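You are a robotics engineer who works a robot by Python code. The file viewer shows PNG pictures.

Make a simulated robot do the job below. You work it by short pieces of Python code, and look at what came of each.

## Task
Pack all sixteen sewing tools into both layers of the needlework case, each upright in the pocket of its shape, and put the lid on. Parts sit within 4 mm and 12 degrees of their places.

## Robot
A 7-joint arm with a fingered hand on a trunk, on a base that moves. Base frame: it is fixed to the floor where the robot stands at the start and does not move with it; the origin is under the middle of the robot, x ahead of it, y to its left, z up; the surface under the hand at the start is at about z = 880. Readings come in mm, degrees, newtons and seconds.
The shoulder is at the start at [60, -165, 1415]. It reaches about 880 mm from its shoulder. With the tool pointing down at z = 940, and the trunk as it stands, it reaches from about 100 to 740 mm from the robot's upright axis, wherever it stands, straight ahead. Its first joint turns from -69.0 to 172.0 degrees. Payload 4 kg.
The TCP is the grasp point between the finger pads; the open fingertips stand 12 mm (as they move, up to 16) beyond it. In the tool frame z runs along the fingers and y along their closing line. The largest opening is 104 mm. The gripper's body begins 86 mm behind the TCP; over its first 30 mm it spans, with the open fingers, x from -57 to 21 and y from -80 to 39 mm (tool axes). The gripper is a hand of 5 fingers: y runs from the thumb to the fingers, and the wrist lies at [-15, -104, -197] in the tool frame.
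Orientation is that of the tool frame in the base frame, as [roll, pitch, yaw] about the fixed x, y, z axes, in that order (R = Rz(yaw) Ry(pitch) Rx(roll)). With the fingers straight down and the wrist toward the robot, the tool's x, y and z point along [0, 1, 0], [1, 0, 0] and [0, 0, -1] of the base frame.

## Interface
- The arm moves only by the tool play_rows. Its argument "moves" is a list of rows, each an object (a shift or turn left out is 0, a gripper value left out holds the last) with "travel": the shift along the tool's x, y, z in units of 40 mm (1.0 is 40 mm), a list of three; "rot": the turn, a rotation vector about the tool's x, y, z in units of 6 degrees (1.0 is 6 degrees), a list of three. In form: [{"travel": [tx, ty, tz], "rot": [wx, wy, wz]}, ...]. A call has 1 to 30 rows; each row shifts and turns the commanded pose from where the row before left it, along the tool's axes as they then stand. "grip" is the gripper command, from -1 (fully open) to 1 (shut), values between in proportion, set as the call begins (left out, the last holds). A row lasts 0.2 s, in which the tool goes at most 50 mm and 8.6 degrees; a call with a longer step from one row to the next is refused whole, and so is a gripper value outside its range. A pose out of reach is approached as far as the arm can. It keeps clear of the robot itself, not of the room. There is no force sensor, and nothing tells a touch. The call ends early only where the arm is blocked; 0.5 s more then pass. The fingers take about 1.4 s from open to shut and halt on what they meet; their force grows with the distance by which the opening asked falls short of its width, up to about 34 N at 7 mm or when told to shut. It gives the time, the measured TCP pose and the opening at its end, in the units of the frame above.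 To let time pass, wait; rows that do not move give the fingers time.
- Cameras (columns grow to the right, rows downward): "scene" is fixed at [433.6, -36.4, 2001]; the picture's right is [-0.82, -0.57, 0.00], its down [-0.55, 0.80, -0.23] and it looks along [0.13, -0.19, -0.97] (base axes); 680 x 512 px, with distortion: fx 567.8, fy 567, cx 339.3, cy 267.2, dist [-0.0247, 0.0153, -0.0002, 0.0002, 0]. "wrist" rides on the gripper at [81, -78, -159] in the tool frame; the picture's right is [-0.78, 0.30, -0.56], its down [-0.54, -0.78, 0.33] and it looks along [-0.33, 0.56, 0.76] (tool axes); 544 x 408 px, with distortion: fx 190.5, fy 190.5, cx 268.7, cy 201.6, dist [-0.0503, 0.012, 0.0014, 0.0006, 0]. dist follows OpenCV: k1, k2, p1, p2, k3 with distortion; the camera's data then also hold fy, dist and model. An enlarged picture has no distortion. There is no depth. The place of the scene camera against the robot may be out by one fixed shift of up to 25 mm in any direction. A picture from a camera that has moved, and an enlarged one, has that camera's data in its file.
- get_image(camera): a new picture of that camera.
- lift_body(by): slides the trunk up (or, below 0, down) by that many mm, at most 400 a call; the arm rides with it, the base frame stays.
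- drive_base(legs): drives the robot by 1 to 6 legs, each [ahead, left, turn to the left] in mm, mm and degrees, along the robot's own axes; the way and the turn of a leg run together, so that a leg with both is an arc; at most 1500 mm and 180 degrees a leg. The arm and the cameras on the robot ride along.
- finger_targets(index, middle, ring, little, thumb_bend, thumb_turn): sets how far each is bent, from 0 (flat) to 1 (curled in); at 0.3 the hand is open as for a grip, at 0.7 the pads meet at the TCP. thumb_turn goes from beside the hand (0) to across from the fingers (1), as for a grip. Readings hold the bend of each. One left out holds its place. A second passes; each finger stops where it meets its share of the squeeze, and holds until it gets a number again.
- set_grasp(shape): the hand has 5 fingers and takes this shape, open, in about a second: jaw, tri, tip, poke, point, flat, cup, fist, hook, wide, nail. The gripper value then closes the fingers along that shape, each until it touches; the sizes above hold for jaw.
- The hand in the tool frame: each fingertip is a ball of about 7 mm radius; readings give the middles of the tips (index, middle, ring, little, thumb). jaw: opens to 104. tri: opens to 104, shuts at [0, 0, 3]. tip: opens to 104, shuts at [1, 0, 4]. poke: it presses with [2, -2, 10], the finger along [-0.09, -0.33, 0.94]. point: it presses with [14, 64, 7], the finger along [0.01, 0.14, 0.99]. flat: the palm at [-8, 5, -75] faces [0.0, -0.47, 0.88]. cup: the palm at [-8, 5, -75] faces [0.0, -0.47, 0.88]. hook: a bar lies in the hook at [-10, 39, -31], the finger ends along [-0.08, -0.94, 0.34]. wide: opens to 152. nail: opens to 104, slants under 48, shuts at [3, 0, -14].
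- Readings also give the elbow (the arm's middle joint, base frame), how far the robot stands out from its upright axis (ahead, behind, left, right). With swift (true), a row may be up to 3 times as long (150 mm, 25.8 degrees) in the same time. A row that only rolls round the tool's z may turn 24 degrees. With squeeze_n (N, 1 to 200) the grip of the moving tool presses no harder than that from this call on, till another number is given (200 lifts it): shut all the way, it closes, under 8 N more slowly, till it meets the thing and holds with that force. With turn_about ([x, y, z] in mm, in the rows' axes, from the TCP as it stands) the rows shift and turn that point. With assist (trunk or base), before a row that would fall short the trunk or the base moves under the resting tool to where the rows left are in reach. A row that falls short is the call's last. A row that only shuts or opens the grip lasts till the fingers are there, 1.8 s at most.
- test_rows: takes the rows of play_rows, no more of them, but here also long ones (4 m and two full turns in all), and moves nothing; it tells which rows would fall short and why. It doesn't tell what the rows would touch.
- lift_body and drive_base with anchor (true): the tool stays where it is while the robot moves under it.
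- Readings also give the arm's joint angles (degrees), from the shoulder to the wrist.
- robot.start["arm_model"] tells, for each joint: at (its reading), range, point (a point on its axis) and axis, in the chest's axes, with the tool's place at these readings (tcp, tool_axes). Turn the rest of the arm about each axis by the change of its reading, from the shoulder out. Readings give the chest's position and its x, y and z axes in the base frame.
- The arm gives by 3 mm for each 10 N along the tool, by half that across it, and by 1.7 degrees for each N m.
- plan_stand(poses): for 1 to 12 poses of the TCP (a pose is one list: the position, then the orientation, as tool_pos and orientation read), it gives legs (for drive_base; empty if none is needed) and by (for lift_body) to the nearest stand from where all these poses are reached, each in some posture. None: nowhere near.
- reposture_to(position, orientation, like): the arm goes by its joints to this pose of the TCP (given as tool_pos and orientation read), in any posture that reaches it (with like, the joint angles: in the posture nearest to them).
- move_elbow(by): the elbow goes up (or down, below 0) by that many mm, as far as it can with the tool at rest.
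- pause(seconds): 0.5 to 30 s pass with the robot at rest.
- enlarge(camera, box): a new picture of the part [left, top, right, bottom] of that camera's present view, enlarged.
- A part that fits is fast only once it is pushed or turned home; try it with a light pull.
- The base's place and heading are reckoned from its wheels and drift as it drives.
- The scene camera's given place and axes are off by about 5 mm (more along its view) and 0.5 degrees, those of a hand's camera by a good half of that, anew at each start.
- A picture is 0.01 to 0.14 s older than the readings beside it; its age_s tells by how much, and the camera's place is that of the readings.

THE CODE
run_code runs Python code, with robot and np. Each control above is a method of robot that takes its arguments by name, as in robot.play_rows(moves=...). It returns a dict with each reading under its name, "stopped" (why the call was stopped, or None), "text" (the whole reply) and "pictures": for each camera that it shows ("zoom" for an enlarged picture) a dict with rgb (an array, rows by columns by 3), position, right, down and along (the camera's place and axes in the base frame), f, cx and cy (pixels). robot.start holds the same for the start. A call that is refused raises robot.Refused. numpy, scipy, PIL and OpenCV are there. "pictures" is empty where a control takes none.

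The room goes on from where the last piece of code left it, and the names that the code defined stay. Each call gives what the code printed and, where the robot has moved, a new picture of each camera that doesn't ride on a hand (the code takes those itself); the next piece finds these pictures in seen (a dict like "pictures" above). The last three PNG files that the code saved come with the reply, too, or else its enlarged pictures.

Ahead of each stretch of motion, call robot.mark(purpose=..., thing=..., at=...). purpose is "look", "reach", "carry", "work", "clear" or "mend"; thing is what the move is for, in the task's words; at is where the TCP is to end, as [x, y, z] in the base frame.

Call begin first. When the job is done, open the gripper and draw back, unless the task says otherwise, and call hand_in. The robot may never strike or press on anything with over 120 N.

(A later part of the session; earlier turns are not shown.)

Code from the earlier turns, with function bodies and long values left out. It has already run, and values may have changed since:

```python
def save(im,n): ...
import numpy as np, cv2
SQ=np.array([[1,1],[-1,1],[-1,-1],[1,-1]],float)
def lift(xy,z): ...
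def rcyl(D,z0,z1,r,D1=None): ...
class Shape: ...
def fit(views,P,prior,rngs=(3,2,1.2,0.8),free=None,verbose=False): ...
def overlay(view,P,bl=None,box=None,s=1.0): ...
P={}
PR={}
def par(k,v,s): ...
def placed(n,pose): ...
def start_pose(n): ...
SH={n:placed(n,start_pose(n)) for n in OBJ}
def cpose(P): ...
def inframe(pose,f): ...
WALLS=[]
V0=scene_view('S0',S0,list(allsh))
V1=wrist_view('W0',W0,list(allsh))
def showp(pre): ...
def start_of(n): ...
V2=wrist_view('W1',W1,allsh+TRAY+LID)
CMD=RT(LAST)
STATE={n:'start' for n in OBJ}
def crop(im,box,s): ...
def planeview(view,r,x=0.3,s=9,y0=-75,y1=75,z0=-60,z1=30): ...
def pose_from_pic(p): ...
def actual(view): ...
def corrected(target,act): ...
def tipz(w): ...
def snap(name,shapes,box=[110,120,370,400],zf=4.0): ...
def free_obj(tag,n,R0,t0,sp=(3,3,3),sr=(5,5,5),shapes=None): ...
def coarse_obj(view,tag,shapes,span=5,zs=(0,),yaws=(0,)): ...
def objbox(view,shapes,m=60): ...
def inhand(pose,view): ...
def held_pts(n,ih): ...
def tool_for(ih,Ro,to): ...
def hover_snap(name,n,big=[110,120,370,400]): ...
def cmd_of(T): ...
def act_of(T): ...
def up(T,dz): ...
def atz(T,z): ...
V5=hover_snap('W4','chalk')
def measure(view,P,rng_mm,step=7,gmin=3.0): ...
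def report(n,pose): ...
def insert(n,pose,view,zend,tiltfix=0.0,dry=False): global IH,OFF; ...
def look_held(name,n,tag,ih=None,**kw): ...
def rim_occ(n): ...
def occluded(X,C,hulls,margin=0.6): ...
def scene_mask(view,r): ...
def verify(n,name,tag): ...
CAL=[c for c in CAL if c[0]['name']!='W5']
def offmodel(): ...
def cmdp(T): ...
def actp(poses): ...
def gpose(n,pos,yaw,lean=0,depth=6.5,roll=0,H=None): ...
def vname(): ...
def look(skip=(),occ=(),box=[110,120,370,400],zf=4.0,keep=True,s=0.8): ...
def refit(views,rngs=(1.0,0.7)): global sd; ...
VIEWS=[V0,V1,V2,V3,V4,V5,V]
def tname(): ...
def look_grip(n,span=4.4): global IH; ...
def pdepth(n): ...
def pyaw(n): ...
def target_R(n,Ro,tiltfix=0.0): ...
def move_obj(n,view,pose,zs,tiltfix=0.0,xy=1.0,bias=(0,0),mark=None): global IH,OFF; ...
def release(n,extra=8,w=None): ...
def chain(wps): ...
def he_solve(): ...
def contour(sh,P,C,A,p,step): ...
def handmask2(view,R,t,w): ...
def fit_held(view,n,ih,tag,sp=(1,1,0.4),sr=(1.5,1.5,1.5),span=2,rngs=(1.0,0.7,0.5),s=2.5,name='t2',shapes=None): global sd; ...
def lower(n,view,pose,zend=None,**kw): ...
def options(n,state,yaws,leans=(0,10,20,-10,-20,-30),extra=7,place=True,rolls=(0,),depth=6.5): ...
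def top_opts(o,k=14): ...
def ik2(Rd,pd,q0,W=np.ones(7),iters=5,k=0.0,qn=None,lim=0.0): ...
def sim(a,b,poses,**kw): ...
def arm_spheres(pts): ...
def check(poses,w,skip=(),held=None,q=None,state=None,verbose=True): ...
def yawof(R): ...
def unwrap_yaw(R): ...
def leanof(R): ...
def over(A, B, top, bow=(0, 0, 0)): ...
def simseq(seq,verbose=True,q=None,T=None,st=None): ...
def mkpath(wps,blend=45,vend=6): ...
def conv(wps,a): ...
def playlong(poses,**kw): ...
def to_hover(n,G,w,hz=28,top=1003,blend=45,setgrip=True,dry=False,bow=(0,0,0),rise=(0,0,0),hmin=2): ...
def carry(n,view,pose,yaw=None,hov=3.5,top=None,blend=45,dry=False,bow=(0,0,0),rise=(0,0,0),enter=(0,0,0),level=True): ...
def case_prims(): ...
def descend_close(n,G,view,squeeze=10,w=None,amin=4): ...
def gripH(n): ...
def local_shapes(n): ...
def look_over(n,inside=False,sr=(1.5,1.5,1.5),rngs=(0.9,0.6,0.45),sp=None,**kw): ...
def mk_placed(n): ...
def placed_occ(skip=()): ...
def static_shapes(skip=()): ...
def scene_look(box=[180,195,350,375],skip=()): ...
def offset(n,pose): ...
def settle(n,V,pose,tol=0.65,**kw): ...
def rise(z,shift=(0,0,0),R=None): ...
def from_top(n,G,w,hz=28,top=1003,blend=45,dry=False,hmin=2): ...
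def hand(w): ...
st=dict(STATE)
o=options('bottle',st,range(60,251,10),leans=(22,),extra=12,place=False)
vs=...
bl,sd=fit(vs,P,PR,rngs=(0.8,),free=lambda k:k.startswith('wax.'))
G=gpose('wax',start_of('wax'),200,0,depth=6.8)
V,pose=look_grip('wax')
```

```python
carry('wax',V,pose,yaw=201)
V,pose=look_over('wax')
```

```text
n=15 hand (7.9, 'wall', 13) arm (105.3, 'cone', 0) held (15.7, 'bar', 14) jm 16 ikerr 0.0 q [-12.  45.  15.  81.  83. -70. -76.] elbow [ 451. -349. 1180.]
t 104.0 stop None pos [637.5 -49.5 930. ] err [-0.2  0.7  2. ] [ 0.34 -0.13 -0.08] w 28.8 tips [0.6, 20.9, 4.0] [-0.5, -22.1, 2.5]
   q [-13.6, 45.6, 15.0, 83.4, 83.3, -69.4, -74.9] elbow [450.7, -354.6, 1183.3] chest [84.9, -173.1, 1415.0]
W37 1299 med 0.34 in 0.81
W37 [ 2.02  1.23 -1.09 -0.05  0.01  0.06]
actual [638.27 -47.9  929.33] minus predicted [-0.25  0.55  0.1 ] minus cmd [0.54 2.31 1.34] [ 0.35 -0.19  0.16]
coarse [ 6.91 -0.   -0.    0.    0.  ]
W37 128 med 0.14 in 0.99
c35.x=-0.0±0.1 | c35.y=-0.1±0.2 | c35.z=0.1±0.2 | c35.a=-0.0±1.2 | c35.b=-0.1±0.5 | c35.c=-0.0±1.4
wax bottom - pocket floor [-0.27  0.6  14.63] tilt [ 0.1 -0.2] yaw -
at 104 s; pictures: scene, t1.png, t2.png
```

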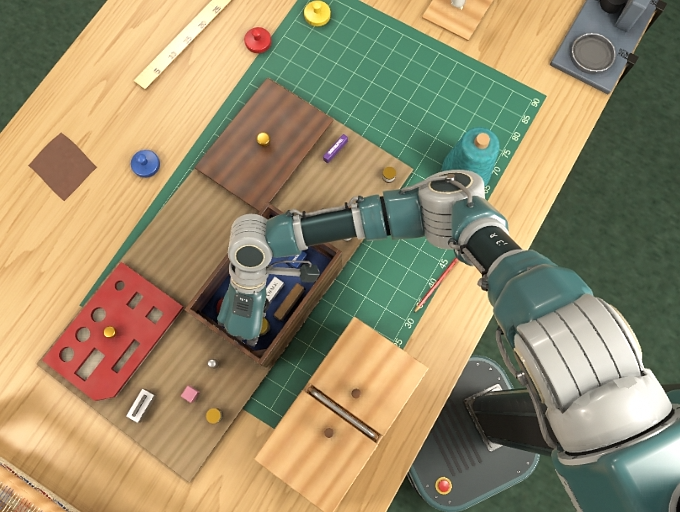

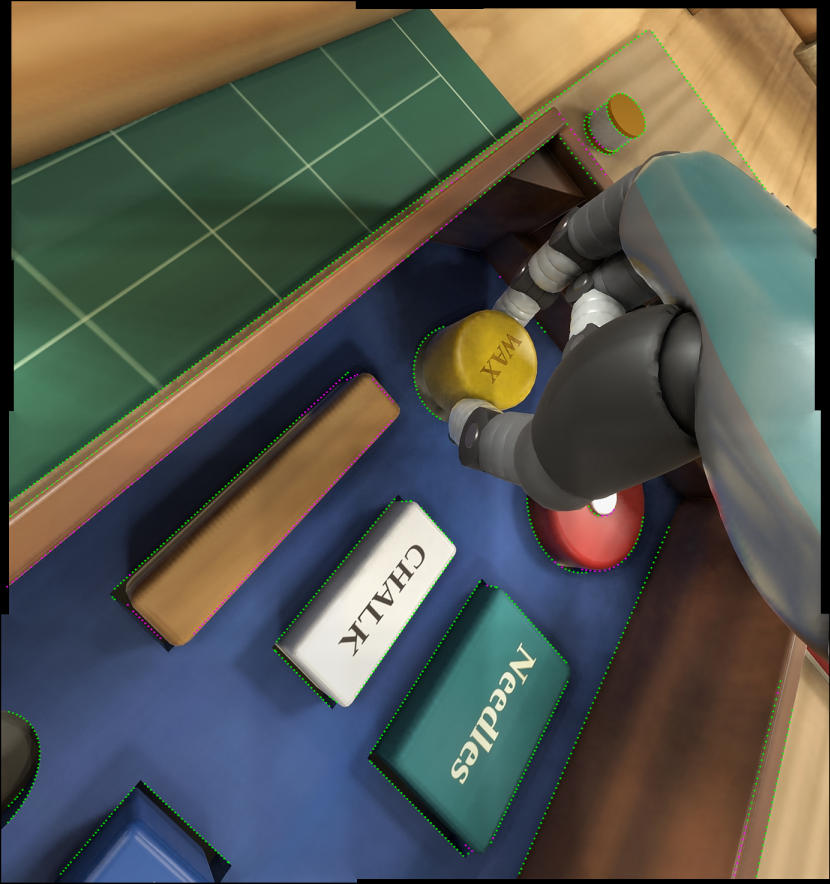

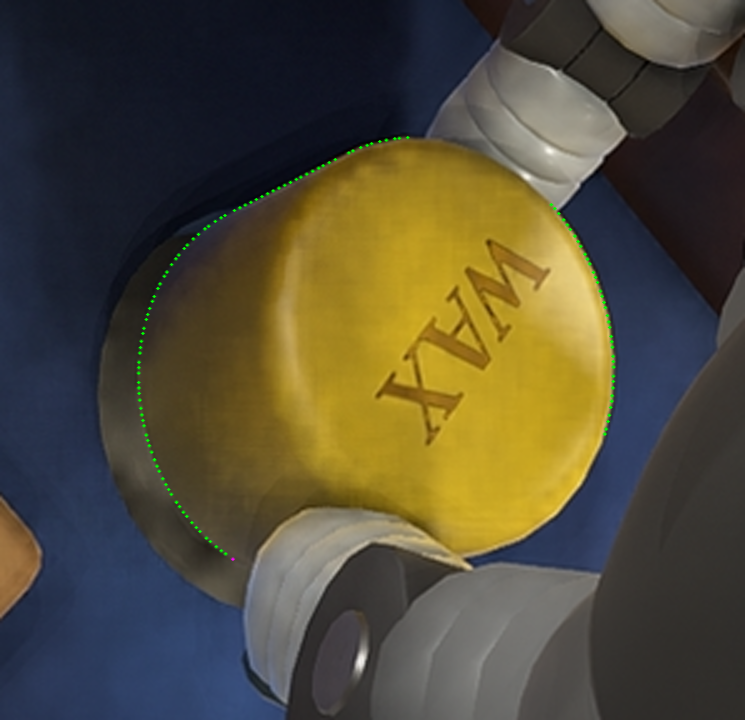

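```python
V,pose=settle('wax',V,pose,bias=(-0.05,-0.15))
```

```text
n=3 hand (8.5, 'corner', 0) arm (118.6, 'wall', 2) held  jm 45 ikerr 0.0 q [-12.  46.  15.  81.  84. -70. -77.] elbow [ 451. -350. 1182.]
t 104.6 stop None pos [636.9 -50.4 926.5] err [-1.   0.6  1.2] [ 0.44 -0.09 -0.08] w 28.8 tips [0.6, 20.9, 4.0] [-0.5, -22.1, 2.5]
   q [-13.6, 45.5, 14.9, 82.8, 83.4, -69.3, -75.5] elbow [450.6, -357.5, 1180.8] chest [85.0, -173.2, 1415.0]
W38 1317 med 0.34 in 0.83
W38 [ 2.69  0.93 -1.27  0.08 -0.04 -0.04]
actual [639.05 -50.29 926.47] minus predicted [ 0.45 -1.39 -0.15] minus cmd [1.11 0.67 1.14] [ 0.35 -0.19  0.16]
coarse [ 6.74  0.4  -0.    0.    0.  ]
W38 120 med 0.14 in 0.91
c36.x=0.0±0.1 | c36.y=-0.0±0.2 | c36.z=0.0±0.2 | c36.a=-0.0±0.5 | c36.b=-0.1±0.3 | c36.c=-0.0±0.5
wax bottom - pocket floor [ 0.55 -1.83 11.81] tilt [ 0.1 -0.3] yaw -
NOT inserted: offset too large
at 105 s; pictures: scene, t1.png, t2.png
```

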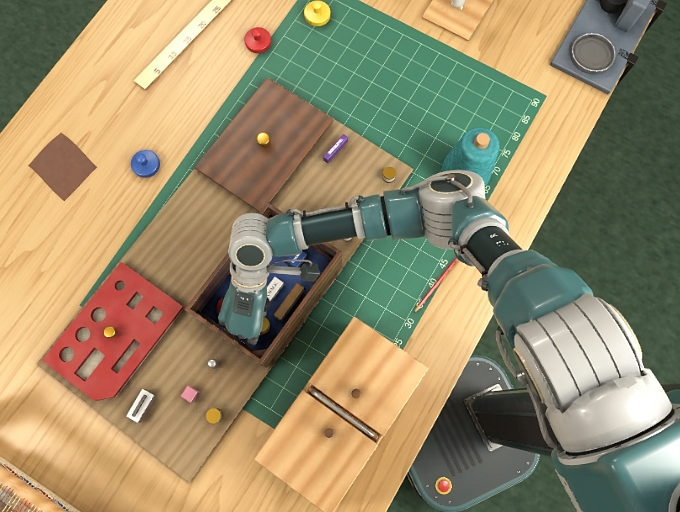

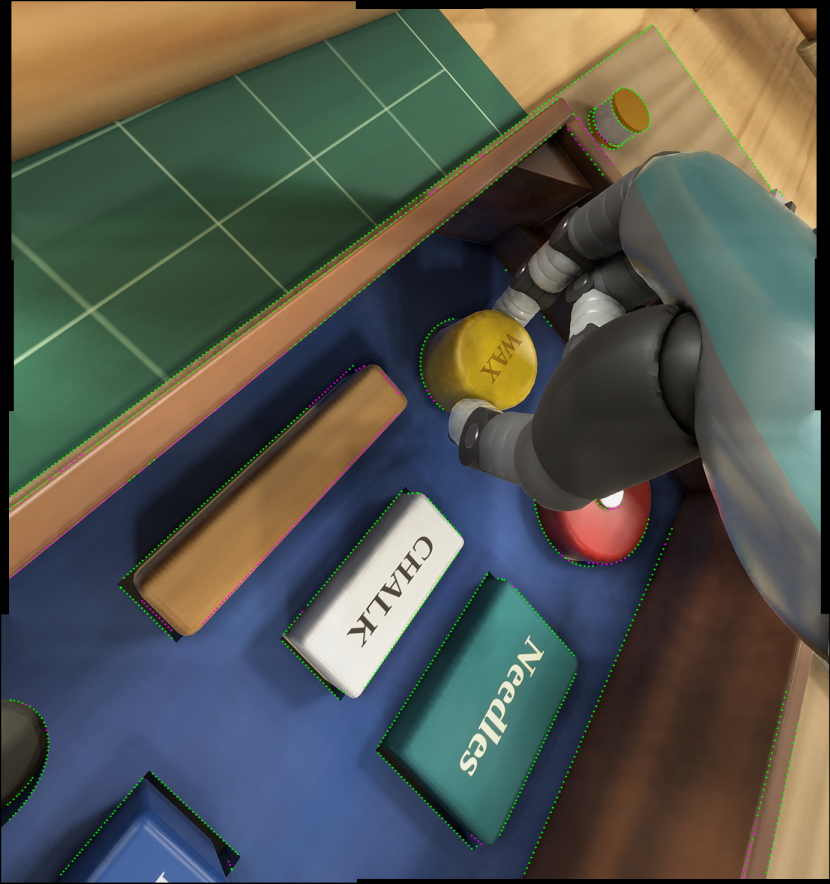

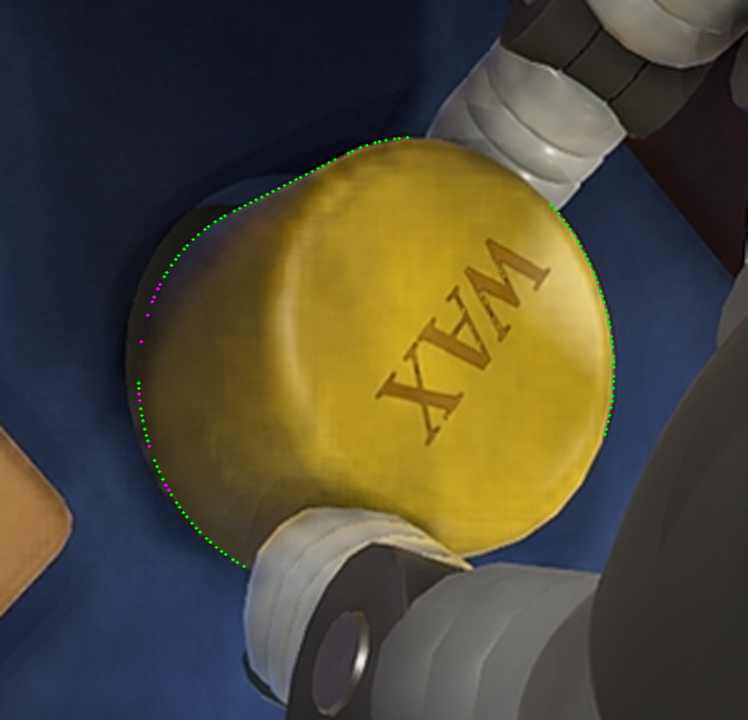

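```python
move_obj('wax',V,pose,[11.8,11.5,10.2,7.5,5.0,2.8],bias=(-0.05,-0.15))
V,pose=look_over('wax',inside=True,sr=(4,4,2))
```

```text
n=6 hand (8.4, 'corner', 0) arm (110.1, 'wall', 5) held  jm 45 ikerr 0.0 q [-12.  45.  14.  80.  84. -69. -78.] elbow [ 450. -346. 1178.]
t 106.7 stop None pos [636.3 -48.  918.6] err [-1.   1.3  2.3] [ 0.44 -0.09 -0.08] w 28.8 tips [0.6, 20.9, 4.0] [-0.5, -22.1, 2.5]
   q [-12.6, 44.8, 14.0, 81.3, 83.1, -68.7, -76.6] elbow [448.6, -349.2, 1179.7] chest [84.7, -173.0, 1415.0]
W39 1283 med 0.3 in 0.79
W39 [ 2.42  2.66 -0.47 -0.13  0.02 -0.07]
actual [638.82 -47.7  917.55] minus predicted [ 0.66  0.03 -0.03] minus cmd [1.48 1.58 1.22] [ 0.38 -0.23  0.15]
coarse [ 8.  -0.  -0.8  0.   0. ]
W39 70 med 0.09 in 1.0
c37.x=0.0±0.2 | c37.y=0.0±0.6 | c37.z=-0.1±0.7 | c37.a=0.7±2.4 | c37.b=-0.2±0.9 | c37.c=-0.1±1.9
wax bottom - pocket floor [0.4  0.94 2.82] tilt [ 0.8 -0.5] yaw -
at 107 s; pictures: scene, t1.png, t2.png
```

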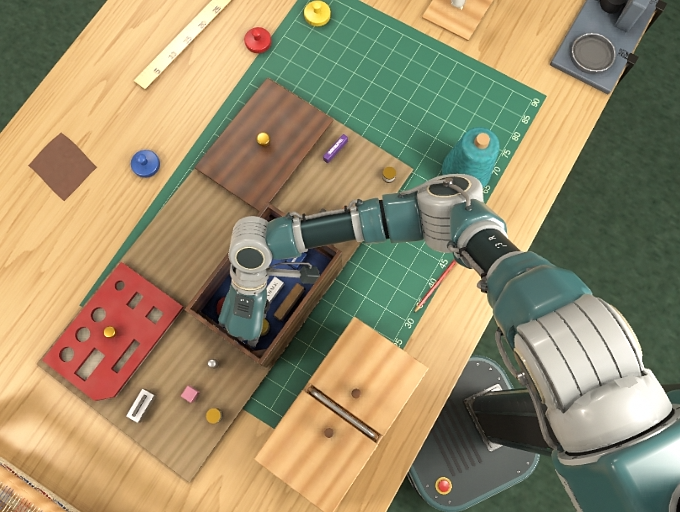

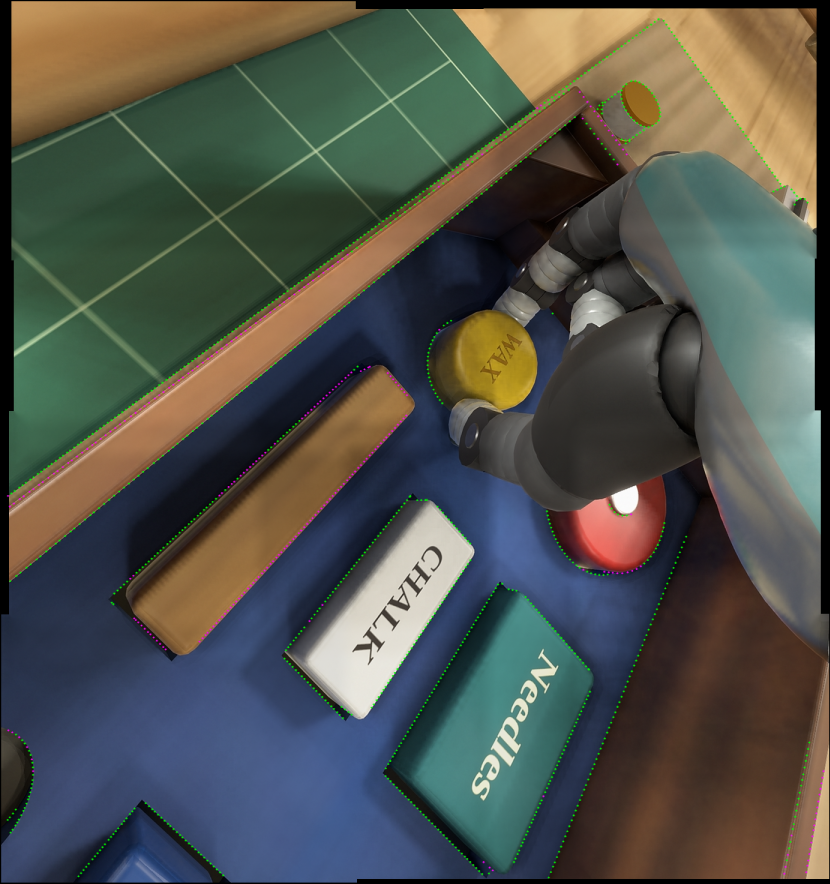

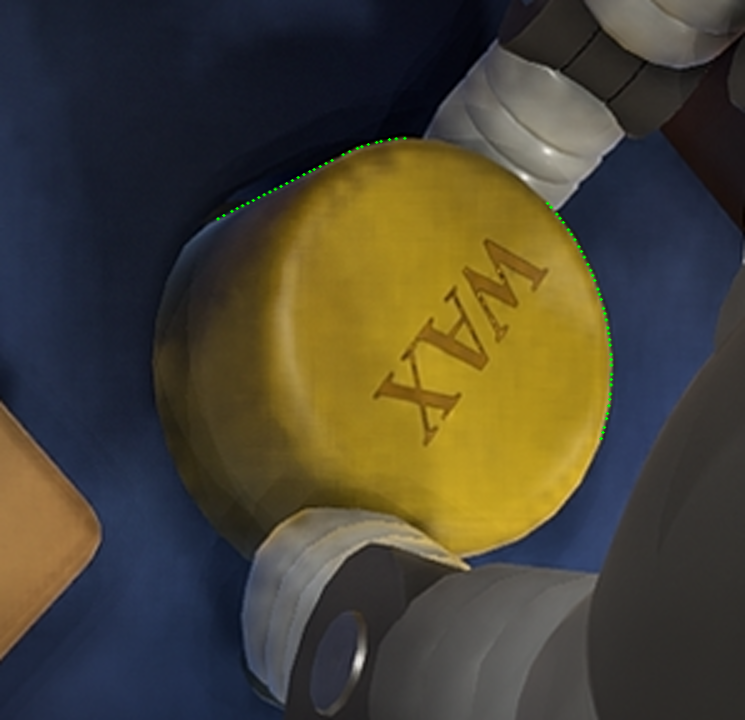

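```python
release('wax',w=34,extra=5.5)
# better bottle model: body, sloping shoulder, cap
par('cap.z',23.6,1); P['bottle.H']=21.8; PR['bottle.H']=(21.8,1.5)
_ls2=local_shapes
def local_shapes(n):
    L=_ls2(n)
    if n=='bottle': L=[L[0],('cap',lambda P:(rcyl(P['cap.W'],P['cap.z'],P['cap.H'],0.5),0.5),True)]
    return L
def swap_model(n):
    old=SH[n]; SH[n]=placed(n,start_pose(n)); vs=[]
    for v in VIEWS:
        if any(s is old[0] for s in v['shapes']):
            v['shapes']=[s for s in v['shapes'] if s not in old]+SH[n]; vs.append(v)
    return vs
def refit_obj(n,pre=(),rngs=(0.8,0.5),show_in=None):
    global sd
    vs=[dict(v,shapes=SH[n],step=4,occ=[s for s in v['shapes'] if s.solid and s.group!=n]) for v in VIEWS if any(s is SH[n][0] for s in v['shapes'])]
    bl,sd=fit(vs,P,PR,rngs=rngs,free=lambda k:k.startswith((n+'.',)+tuple(pre))); showp(n)
    for q in pre: showp(q[:-1])
    save(overlay(vs[-1],P,bl,objbox(vs[-1],SH[n],40),3),'t3')
swap_model('bottle'); refit_obj('bottle',('cap.',),(1.2,0.8,0.5))
st=dict(STATE); o=options('bottle',st,range(195,221,3),leans=(14,17,20,23),extra=5.5); print('bottle',top_opts(o,10))
G=gpose('bottle',start_of('bottle'),170,19,depth=7)
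to_hover('bottle',G,40,setgrip=False)
V=look(zf=5.0); VIEWS.append(V); refit_obj('bottle',('cap.',))
```

```text
t 108.2 stop None pos [638.  -49.4 917.6] err [ 0.7 -0.1  1.3] [ 0.44 -0.09 -0.08] w 42.2 tips [0.1, 26.9, 4.3] [-0.1, -28.2, 2.0]
   q [-12.7, 44.8, 14.0, 81.2, 83.1, -68.7, -76.6] elbow [448.6, -349.2, 1179.7] chest [84.4, -173.2, 1415.0]
bottle.x=635.5±0.0 | bottle.y=-336.6±0.0 | bottle.W=22.0±0.1 | bottle.H=21.3±0.1 | bottle.r=1.2±0.1
cap.W=12.9±0.1 | cap.H=29.6±0.1 | cap.z=23.7±0.1
bottle 210/20/0:6.8wall 207/17/0:6.6bar 207/20/0:6.2bar 204/17/0:6.1bar 210/23/0:6.1hook 207/23/0:5.8bar 204/20/0:5.7bar 204/14/0:5.4wall 201/20/0:5.4bar 207/14/0:5.3wall
n=14 hand (6.0, 'wall', 0) arm (121.3, 'cone', 13) held  jm 22 ikerr 0.0 q [-38.  43.  50.  59.  99. -86. -81.] elbow [ 396. -440. 1220.]
t 112.0 stop None pos [ 637.3 -338.7  936.9] err [-1.2 -0.7  1.1] [ 0.16 -0.39  0.49] w 37.8 tips [0.3, 26.3, 4.1] [-0.4, -26.6, 2.6]
   q [-39.4, 41.4, 51.1, 62.5, 97.7, -85.4, -79.6] elbow [387.6, -445.9, 1217.3] chest [85.5, -175.7, 1416.1]
W40 1054 med 0.26 in 0.88
W40 [ 0.02 -1.1  -1.42  0.    0.02 -0.07]
actual [ 638.39 -339.96  935.91] minus predicted [-1.77 -1.58  0.68] minus cmd [-0.09 -1.93  0.09] [ 0.2  -0.57  0.45]
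bottle.x=635.5±0.0 | bottle.y=-336.6±0.0 | bottle.W=22.0±0.1 | bottle.H=21.3±0.1 | bottle.r=1.2±0.1
cap.W=12.9±0.1 | cap.H=29.6±0.1 | cap.z=23.7±0.1
at 112 s; pictures: scene, t1.png, t3.png
```

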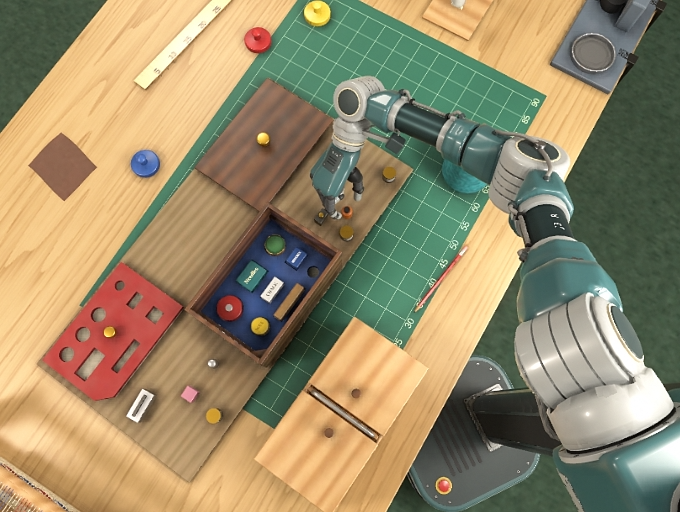

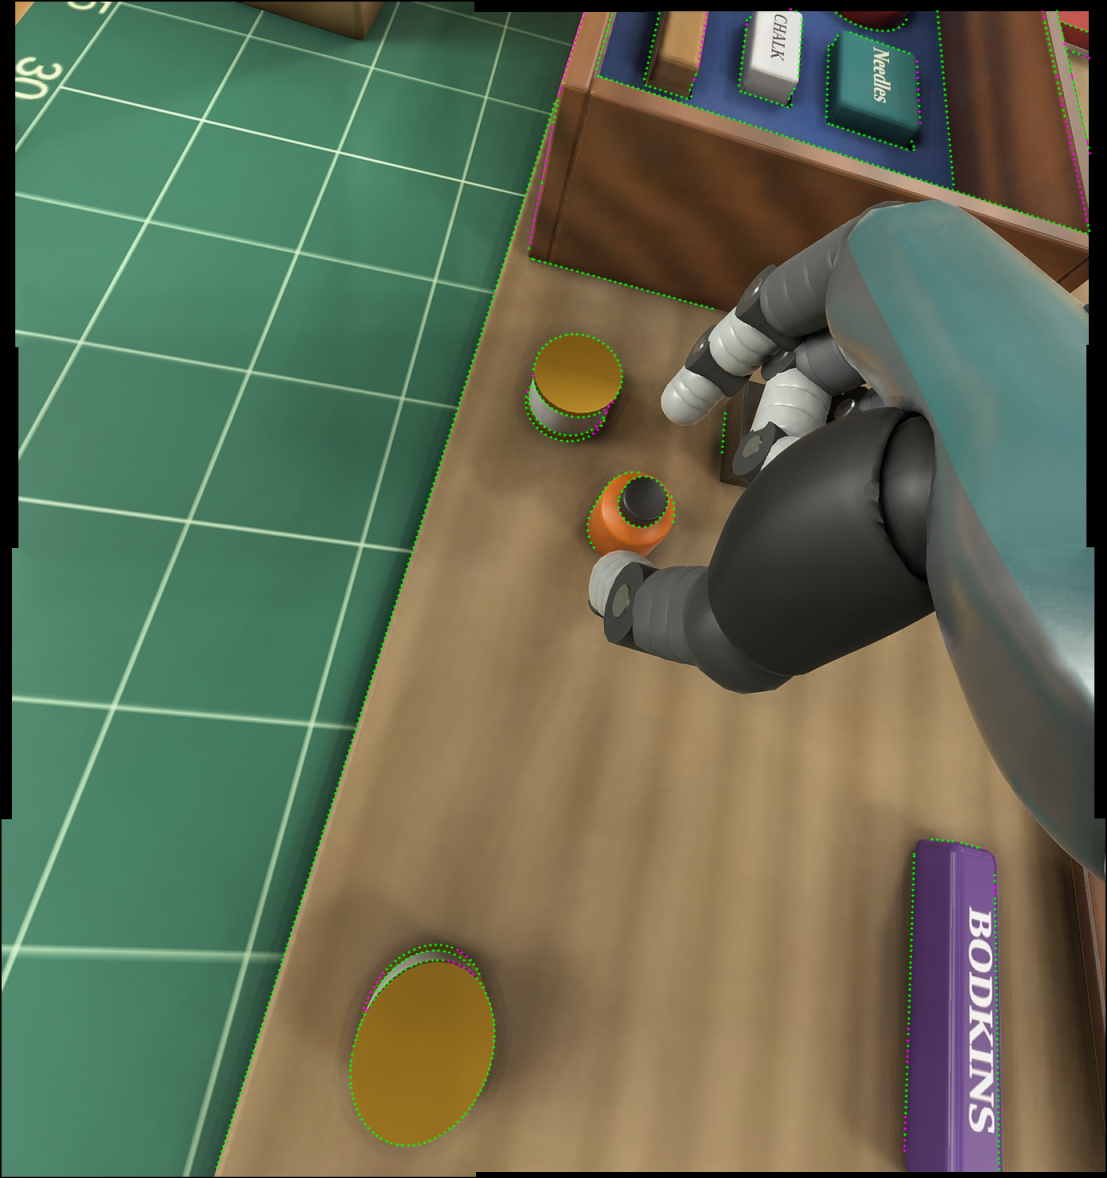

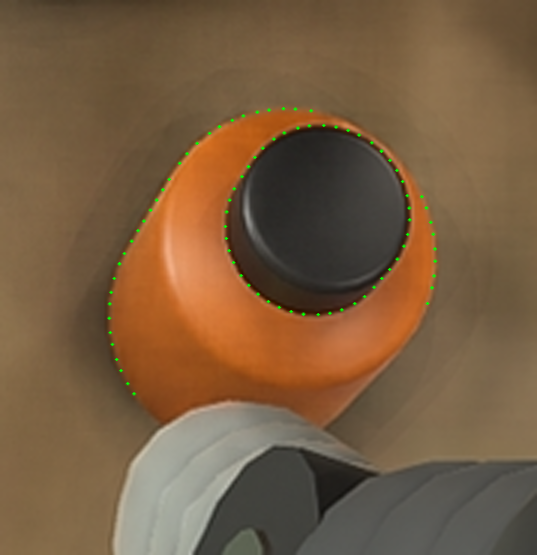

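```python
G=gpose('bottle',start_of('bottle'),170,19,depth=6.8); G=(G[0],G[1]+G[0][:,0]*[0.4,0.4,0])
descend_close('bottle',G,V)
V,pose=look_grip('bottle')
carry('bottle',V,pose,yaw=209,dry=True)
```

```text
n=3 hand (8.0, 'board', 2) arm (110.8, 'cone', 2) held  jm 29 ikerr 0.0 q [-34.  43.  46.  53.  97. -85. -84.] elbow [ 404. -428. 1209.]
t 113.1 stop None pos [ 639.9 -337.5  909.8] err [ 0.  -1.1  2.5] [ 0.14 -0.36  0.08] w 37.8 tips [0.3, 26.3, 4.1] [-0.4, -26.6, 2.6]
   q [-34.9, 42.0, 47.5, 56.0, 96.5, -84.4, -82.8] elbow [397.1, -429.6, 1209.5] chest [85.7, -175.6, 1416.1]
t 114.4 stop None pos [ 639.5 -336.7  907.7] err [-0.4 -0.3  0.4] [ 0.23 -0.37  0.15] w 16.7 tips [0.4, 12.6, 4.6] [0.1, -18.3, 2.9]
   q [-34.9, 41.9, 47.5, 56.0, 96.5, -84.4, -82.9] elbow [397.1, -429.6, 1209.5] chest [85.5, -175.7, 1416.1]
W41 755 med 0.21 in 0.89
W41 [-0.3  -1.51 -1.01 -0.08  0.03  0.05]
actual [ 640.08 -338.02  907.63] minus predicted [-0.24 -0.14  0.38] minus cmd [ 0.19 -1.63  0.31] [ 0.15 -0.33  0.19]
coarse [ 7.78  0.   -1.2   0.    0.  ]
W41 128 med 0.16 in 0.98
c38.x=0.2±0.1 | c38.y=-1.0±0.2 | c38.z=-0.4±0.5 | c38.a=0.9±0.5 | c38.b=-0.1±0.2 | c38.c=-0.0±3.6
in hand: bottom [-3.3 -0.2 23.1] centre at pad height [ 1.7 -0.5  8.6] tilt [ 0.9 -0.1] dz -0.4
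n=13 hand (6.6, 'wall', 11) arm (93.4, 'wall', 12) held (14.9, 'wall', 10) jm 19 ikerr 0.0 q [-19.  53.  17.  66.  96. -91. -89.] elbow [ 469. -378. 1219.]
every row is in reach
at 114 s; pictures: scene, t1.png, t2.png
```

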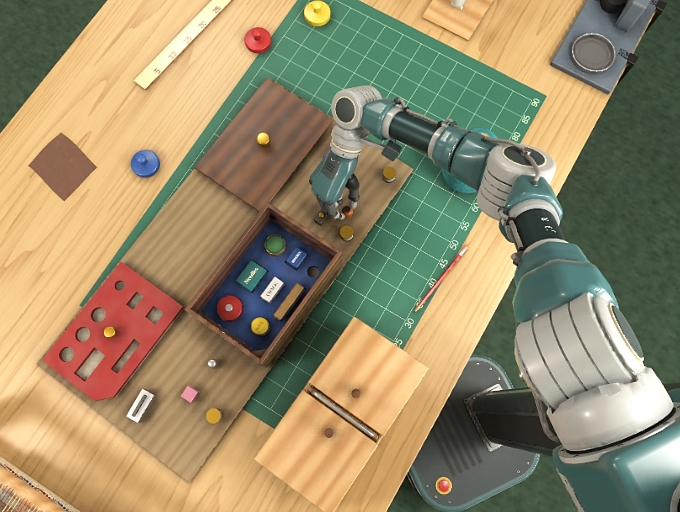

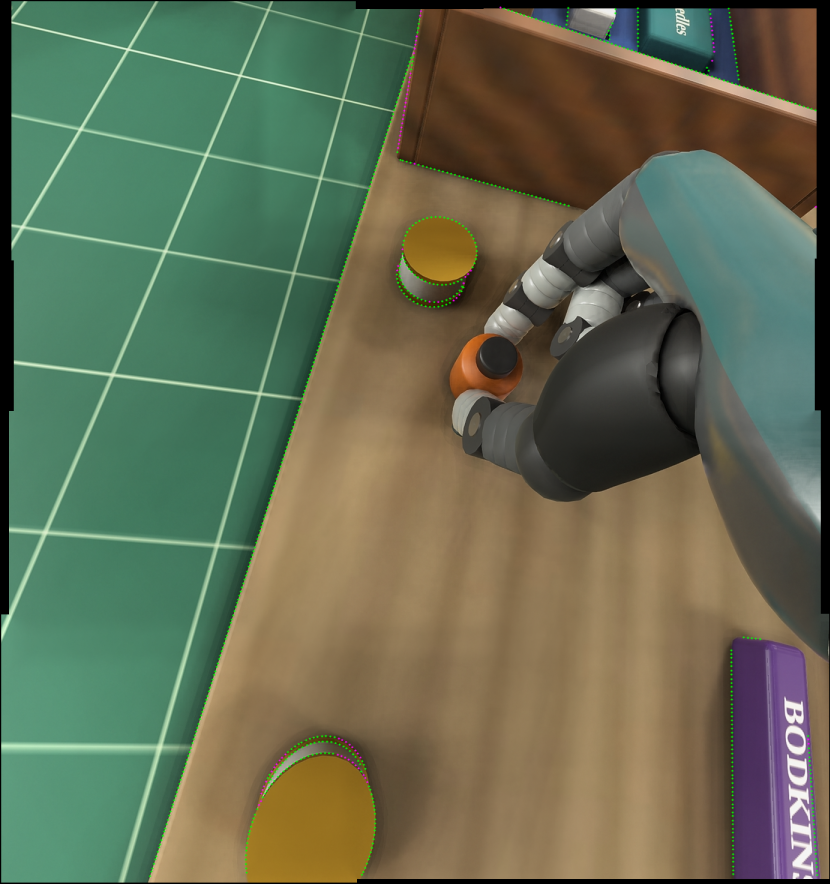

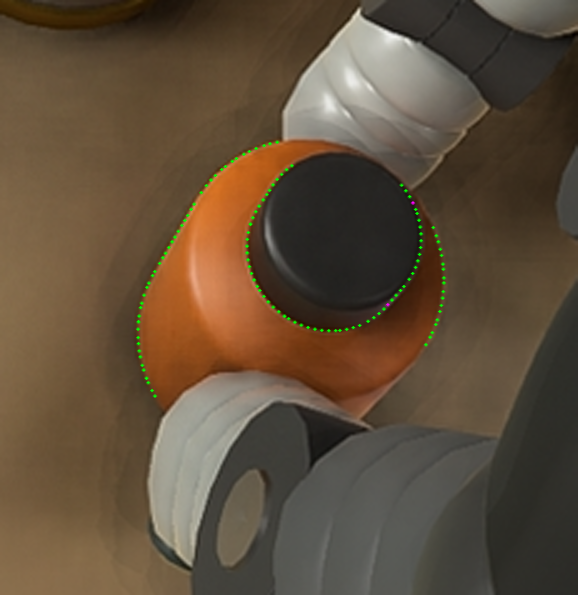

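```python
def blend_bias(view):
    # the resting error is partly random per stop: trust the last look to 70 %
    f,b=offmodel(); o=f(CMD)[1]; d=actual(view)[1]-CMD[1]-o
    return np.clip(d[:2]*0.7,-0.5,0.5)
def settle(n,V,pose,bias=(0,0),**kw):
    d=offset(n,pose); dep=pdepth(n)
    if np.linalg.norm(d[:2])>0.55 or d[2]>dep+3:
        move_obj(n,V,pose,[max(d[2]-1.2,dep+1.0) if d[2]>dep+1.5 else d[2],min(d[2],dep+1.3),min(d[2],dep+1.1)],bias=np.array(bias)+blend_bias(V),**kw)
        V,pose=look_over(n,sr=(0.5,0.5,0.5),rngs=(0.6,0.5,0.4)); d=offset(n,pose)
    if np.linalg.norm(d[:2])>2.2: print('NOT inserted: offset too large'); return V,pose
    lower(n,V,pose,bias=np.array(bias)+blend_bias(V),**kw)
    return look_over(n,inside=True,sr=(4,4,2))
def lower(n,view,pose,zend=None,**kw):
    Ro,to=pose(P); act=actual(view); dep=pdepth(n); d=offset(n,pose)
    low=(act[1]+act[0]@np.array([2.0,0.9,8.4]))[2]-7
    if zend is None: zend=max(0.8,dep-(low-to[2])+0.1)
    h=d[2]; zs=[min(h-0.3,dep+0.8),dep-0.8] if h<dep+1.8 else [h-0.8,dep+0.9,dep-0.8]
    if np.linalg.norm(d[:2])>1.0: zs=[max(h,dep+0.6)]+zs
    k=max(1,int(np.ceil((zs[-1]-zend)/3.2))); zs+=list(np.linspace(zs[-1],zend,k+1)[1:]); print('zs',np.round(zs,1))
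    move_obj(n,view,pose,zs,**kw)
carry('bottle',V,pose,yaw=208)
V,pose=look_over('bottle')
```

```text
n=13 hand (7.2, 'wall', 11) arm (93.4, 'wall', 12) held (14.9, 'wall', 10) jm 20 ikerr 0.0 q [-19.  52.  18.  66.  96. -90. -88.] elbow [ 468. -379. 1218.]
t 117.5 stop None pos [ 618.7 -194.2  928.7] err [0.1 1.  0.1] [ 0.3  -0.18  0.19] w 15.4 tips [-0.7, 12.8, 4.1] [0.1, -18.3, 2.9]
   q [-20.8, 51.7, 20.0, 68.3, 95.5, -90.7, -87.3] elbow [459.2, -382.9, 1214.6] chest [85.6, -174.1, 1413.7]
W42 1072 med 0.41 in 0.74
W42 [ 2.88  1.76  0.14 -0.1   0.37 -0.02]
actual [ 620.46 -192.23  928.44] minus predicted [-0.06  0.7   0.02] minus cmd [ 1.86  2.98 -0.11] [0.39 0.09 0.32]
coarse [ 6.67 -0.    0.4   0.    0.  ]
W42 124 med 0.24 in 0.98
c39.x=-0.1±0.1 | c39.y=0.3±0.2 | c39.z=0.0±0.3 | c39.a=-0.1±0.4 | c39.b=-0.1±0.4 | c39.c=0.0±1.5
bottle bottom - pocket floor [-0.31  1.05 14.5 ] tilt [0.9 0.8] yaw -
at 117 s; pictures: scene, t1.png, t2.png
```

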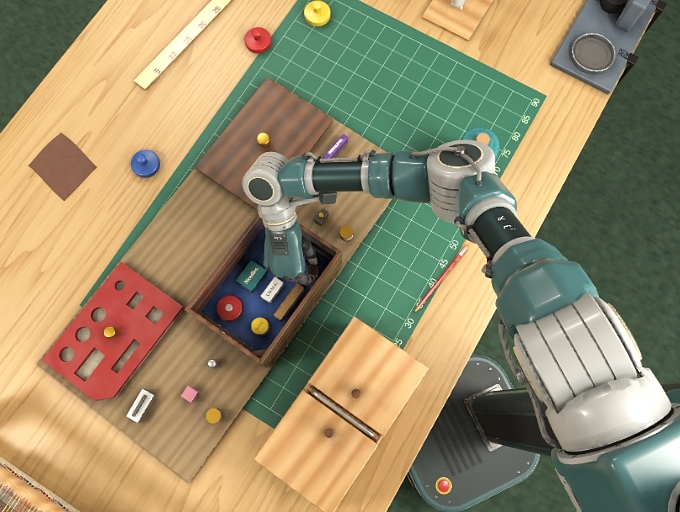

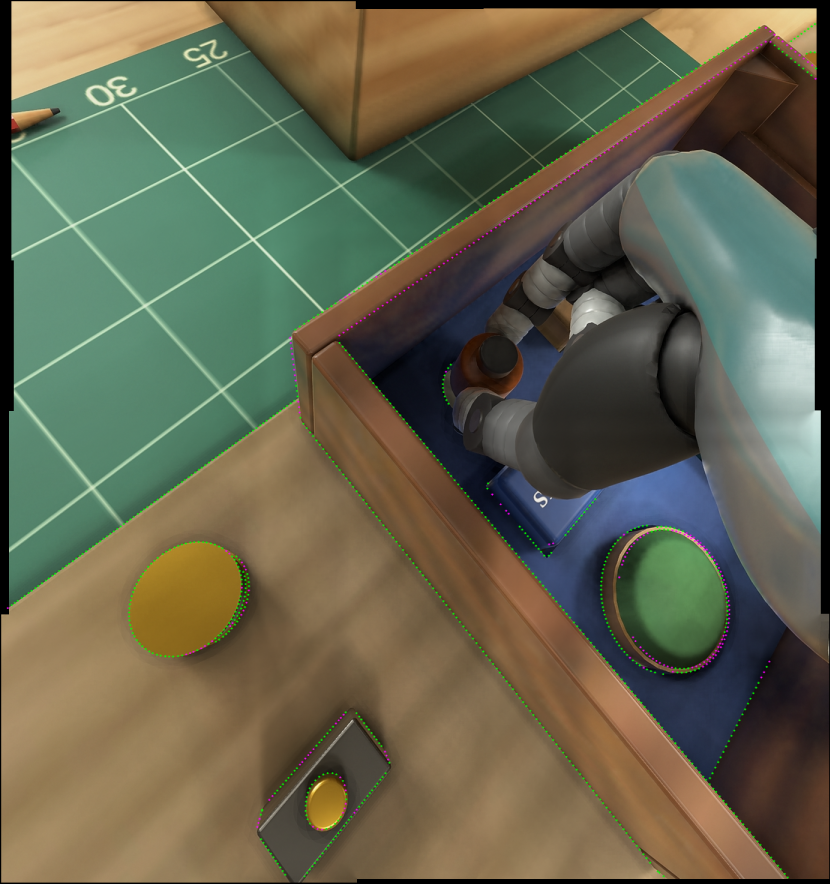

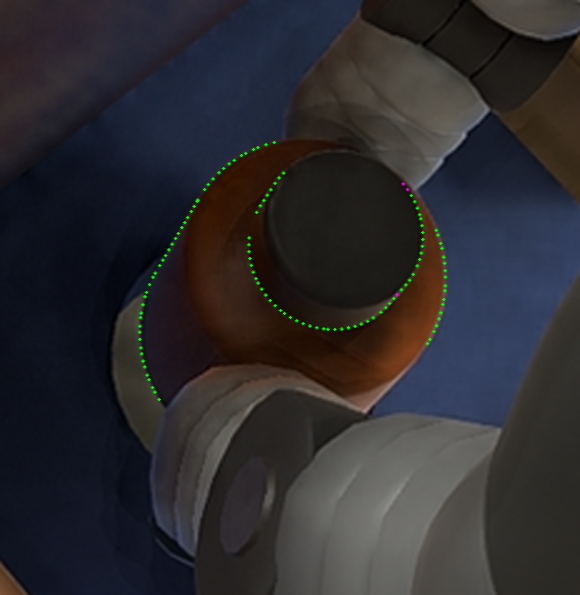

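```python
V,pose=settle('bottle',V,pose)
```

```text
n=3 hand (7.8, 'wall', 0) arm (90.1, 'wall', 2) held  jm 24 ikerr 0.0 q [-19.  52.  19.  65.  95. -91. -89.] elbow [ 467. -377. 1214.]
t 118.7 stop None pos [ 618.2 -195.8  925.9] err [-0.7  0.3 -0.2] [ 0.35 -0.27  0.09] w 15.4 tips [-0.7, 12.8, 4.1] [0.1, -18.3, 2.9]
   q [-21.0, 51.6, 20.1, 68.0, 95.4, -90.6, -87.8] elbow [461.3, -382.8, 1216.3] chest [85.8, -173.9, 1413.7]
W43 1044 med 0.39 in 0.76
W43 [ 2.93  2.43 -1.09 -0.09  0.31 -0.05]
actual [ 620.56 -193.85  925.68] minus predicted [-0.22 -0.5  -0.31] minus cmd [ 1.67  2.26 -0.44] [0.39 0.02 0.28]
coarse [ 6.68 -0.   -0.    0.    0.  ]
W43 124 med 0.25 in 0.96
c40.x=0.0±0.1 | c40.y=-0.0±0.2 | c40.z=0.1±0.3 | c40.a=-0.0±0.3 | c40.b=-0.0±0.3 | c40.c=0.0±0.5
bottle bottom - pocket floor [-0.18 -0.6  11.8 ] tilt [0.9 0.7] yaw -
zs [11.5 10.2  7.6  5.1  2.5]
n=5 hand (7.6, 'wall', 0) arm (80.6, 'wall', 4) held  jm 24 ikerr 0.0 q [-17.  51.  17.  64.  95. -91. -90.] elbow [ 467. -372. 1210.]
t 120.0 stop None pos [ 618.4 -195.5  917.8] err [-0.6  0.2  0.9] [ 0.43 -0.22  0.16] w 15.9 tips [-0.1, 14.1, 4.2] [2.3, -16.8, 3.1]
   q [-19.6, 51.1, 18.9, 66.3, 94.9, -90.3, -88.9] elbow [459.8, -375.5, 1211.0] chest [85.6, -173.9, 1413.8]
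W44 1056 med 0.42 in 0.75
W44 [ 4.14  1.7  -0.62 -0.18  0.25  0.03]
actual [ 620.7  -193.69  918.12] minus predicted [-0.07 -0.5   1.5 ] minus cmd [1.72 2.03 1.26] [0.43 0.03 0.31]
coarse [ 6.38 -1.2   1.2   0.    0.  ]
W44 101 med 0.19 in 0.96
c41.x=-1.0±0.2 | c41.y=0.4±0.5 | c41.z=0.7±0.7 | c41.a=-2.6±1.0 | c41.b=-0.7±0.6 | c41.c=0.1±2.0
bottle bottom - pocket floor [-0.89 -0.54  4.89] tilt [-1.6  0. ] yaw -
at 120 s; pictures: scene, t1.png, t2.png
```

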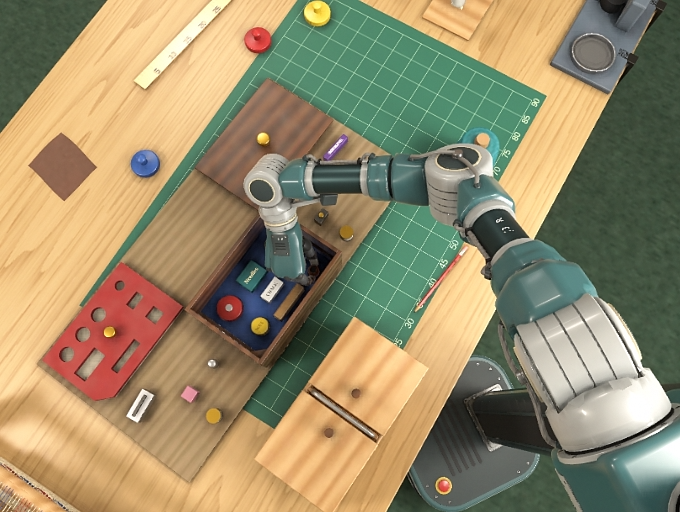

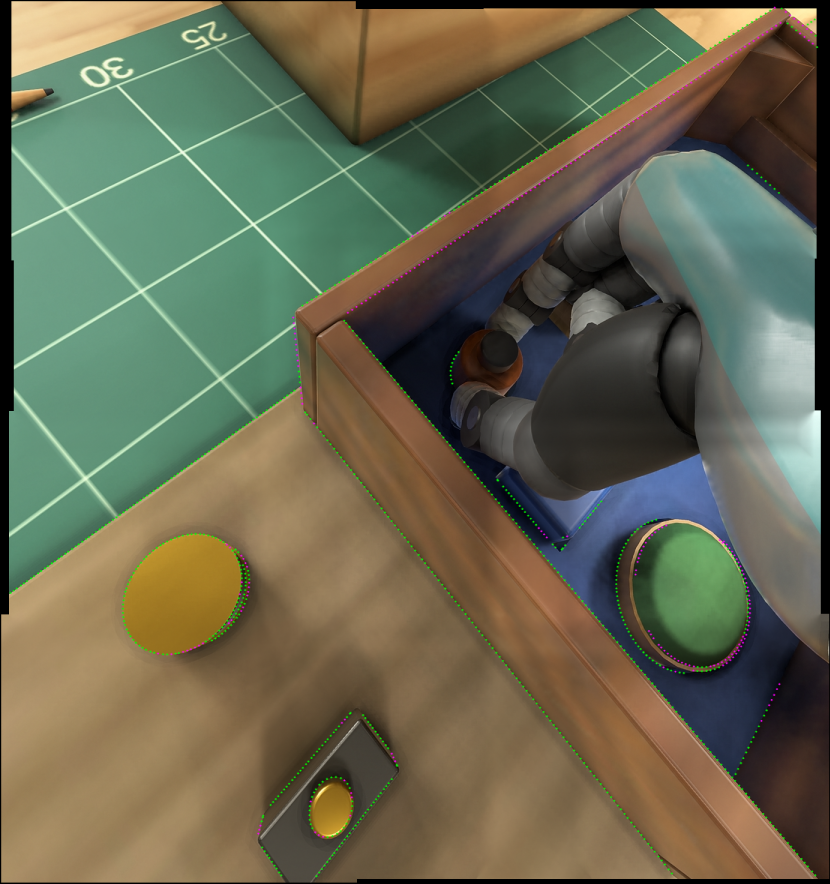

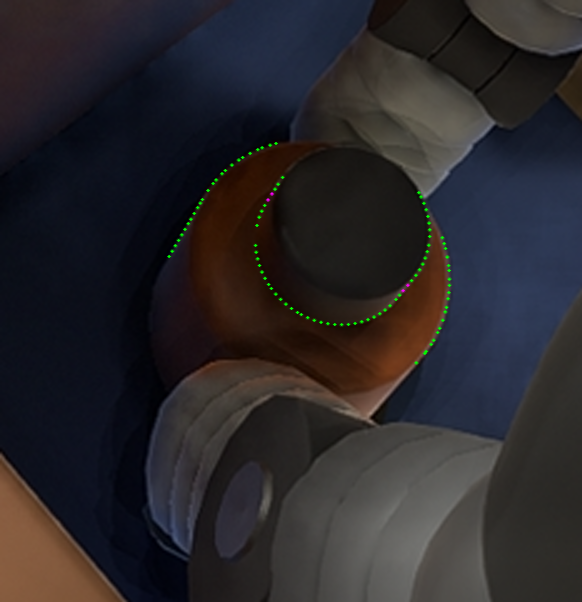

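```python
release('bottle',w=22,extra=5.5)
par('in.L2',240.2,1); par('key.z',74,4); par('key.c',23.5,2)
def endkeep(P,X,C,c):
    R,t=cpose(P); l=(X-t)@R; return (np.abs(l[:,1])>112)&(np.abs(l[:,0])<76)&~((l[:,0]<-50)&(l[:,1]>0))
def keykeep(P,X,C,c):
    R,t=cpose(P); l=(X-t)@R; return (l[:,0]>-79)&(l[:,1]<119)
LS=[Shape('ledgeA',inframe(cpose,lambda P:(lift(SQ*[P['in.W']/2,P['in.L']/2],P['in.z']),0)),solid=False,keep=endkeep),
    Shape('ledgeB',inframe(cpose,lambda P:(lift(SQ*[P['in.W']/2,P['in.L2']/2],P['in.z']),0)),solid=False,keep=endkeep),
    Shape('key',inframe(cpose,lambda P:(lift(np.array([[-80,120],[-80+P['key.c'],120],[-80,120-P['key.c']]]),P['key.z']),0)),solid=False,keep=keykeep)]
byname={c[0]['name']:c[0] for c in CAL}
vs=[dict(v,shapes=LS,occ=WALLS) for v in [V0,V1,V2,V5]+[byname[k] for k in ('W18','W23','W27','W32','W42')]]
bl,sd=fit(vs,P,PR,rngs=(2.5,1.5,0.8),free=lambda k:k in('in.z','in.L2','key.z','key.c'),verbose=True); showp('in'); showp('key'); showp('case'); showp('tray'); showp('tk')
save(overlay(vs[4],P,bl,[300,1100,1390,1470],1.2),'t1'); save(overlay(vs[5],P,bl,[700,0,1150,600],1.5),'t2'); save(overlay(vs[3],P,bl,[0,0,700,700],1.4),'t3')
```

```text
t 121.5 stop None pos [ 617.7 -196.4  919. ] err [-1.3 -0.7  2.1] [ 0.43 -0.22  0.16] w 30.1 tips [0.0, 20.4, 3.6] [2.2, -23.3, 2.2]
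   q [-19.8, 51.1, 19.0, 66.4, 94.9, -90.3, -88.9] elbow [461.9, -382.1, 1211.0] chest [85.4, -174.2, 1413.8]
S0 104 med 1.11 in 0.4
W0 27 med 0.08 in 0.89
W1 86 med 0.83 in 0.62
W4 94 med 0.31 in 0.86
W18 63 med 1.83 in 0.13
W23 43 med 0.19 in 0.98
W27 42 med 3.09 in 0.12
W32 62 med 0.33 in 0.69
W42 28 med 0.64 in 0.68
in.W=160.1 | in.L=228.8 | in.z=39.7±0.1 | in.L2=240.9
key.z=74.4±0.1 | key.c=23.6±0.0
case.x=670.0 | case.y=-118.6 | case.t=0.7 | case.W=176.3 | case.L=255.8 | case.H=81.4 | case.w=7.9
tray.x=862.3 | tray.y=129.4 | tray.t=0.7 | tray.W=158.2 | tray.L=238.3 | tray.H=13.9 | tray.d=10.0 | tray.c=26.1
tk.W=21.6 | tk.H=32.9 | tk.h=11.8 | tk.u=-0.4 | tk.v=-0.1
at 121 s; pictures: scene, t1.png, t2.png, t3.png
```

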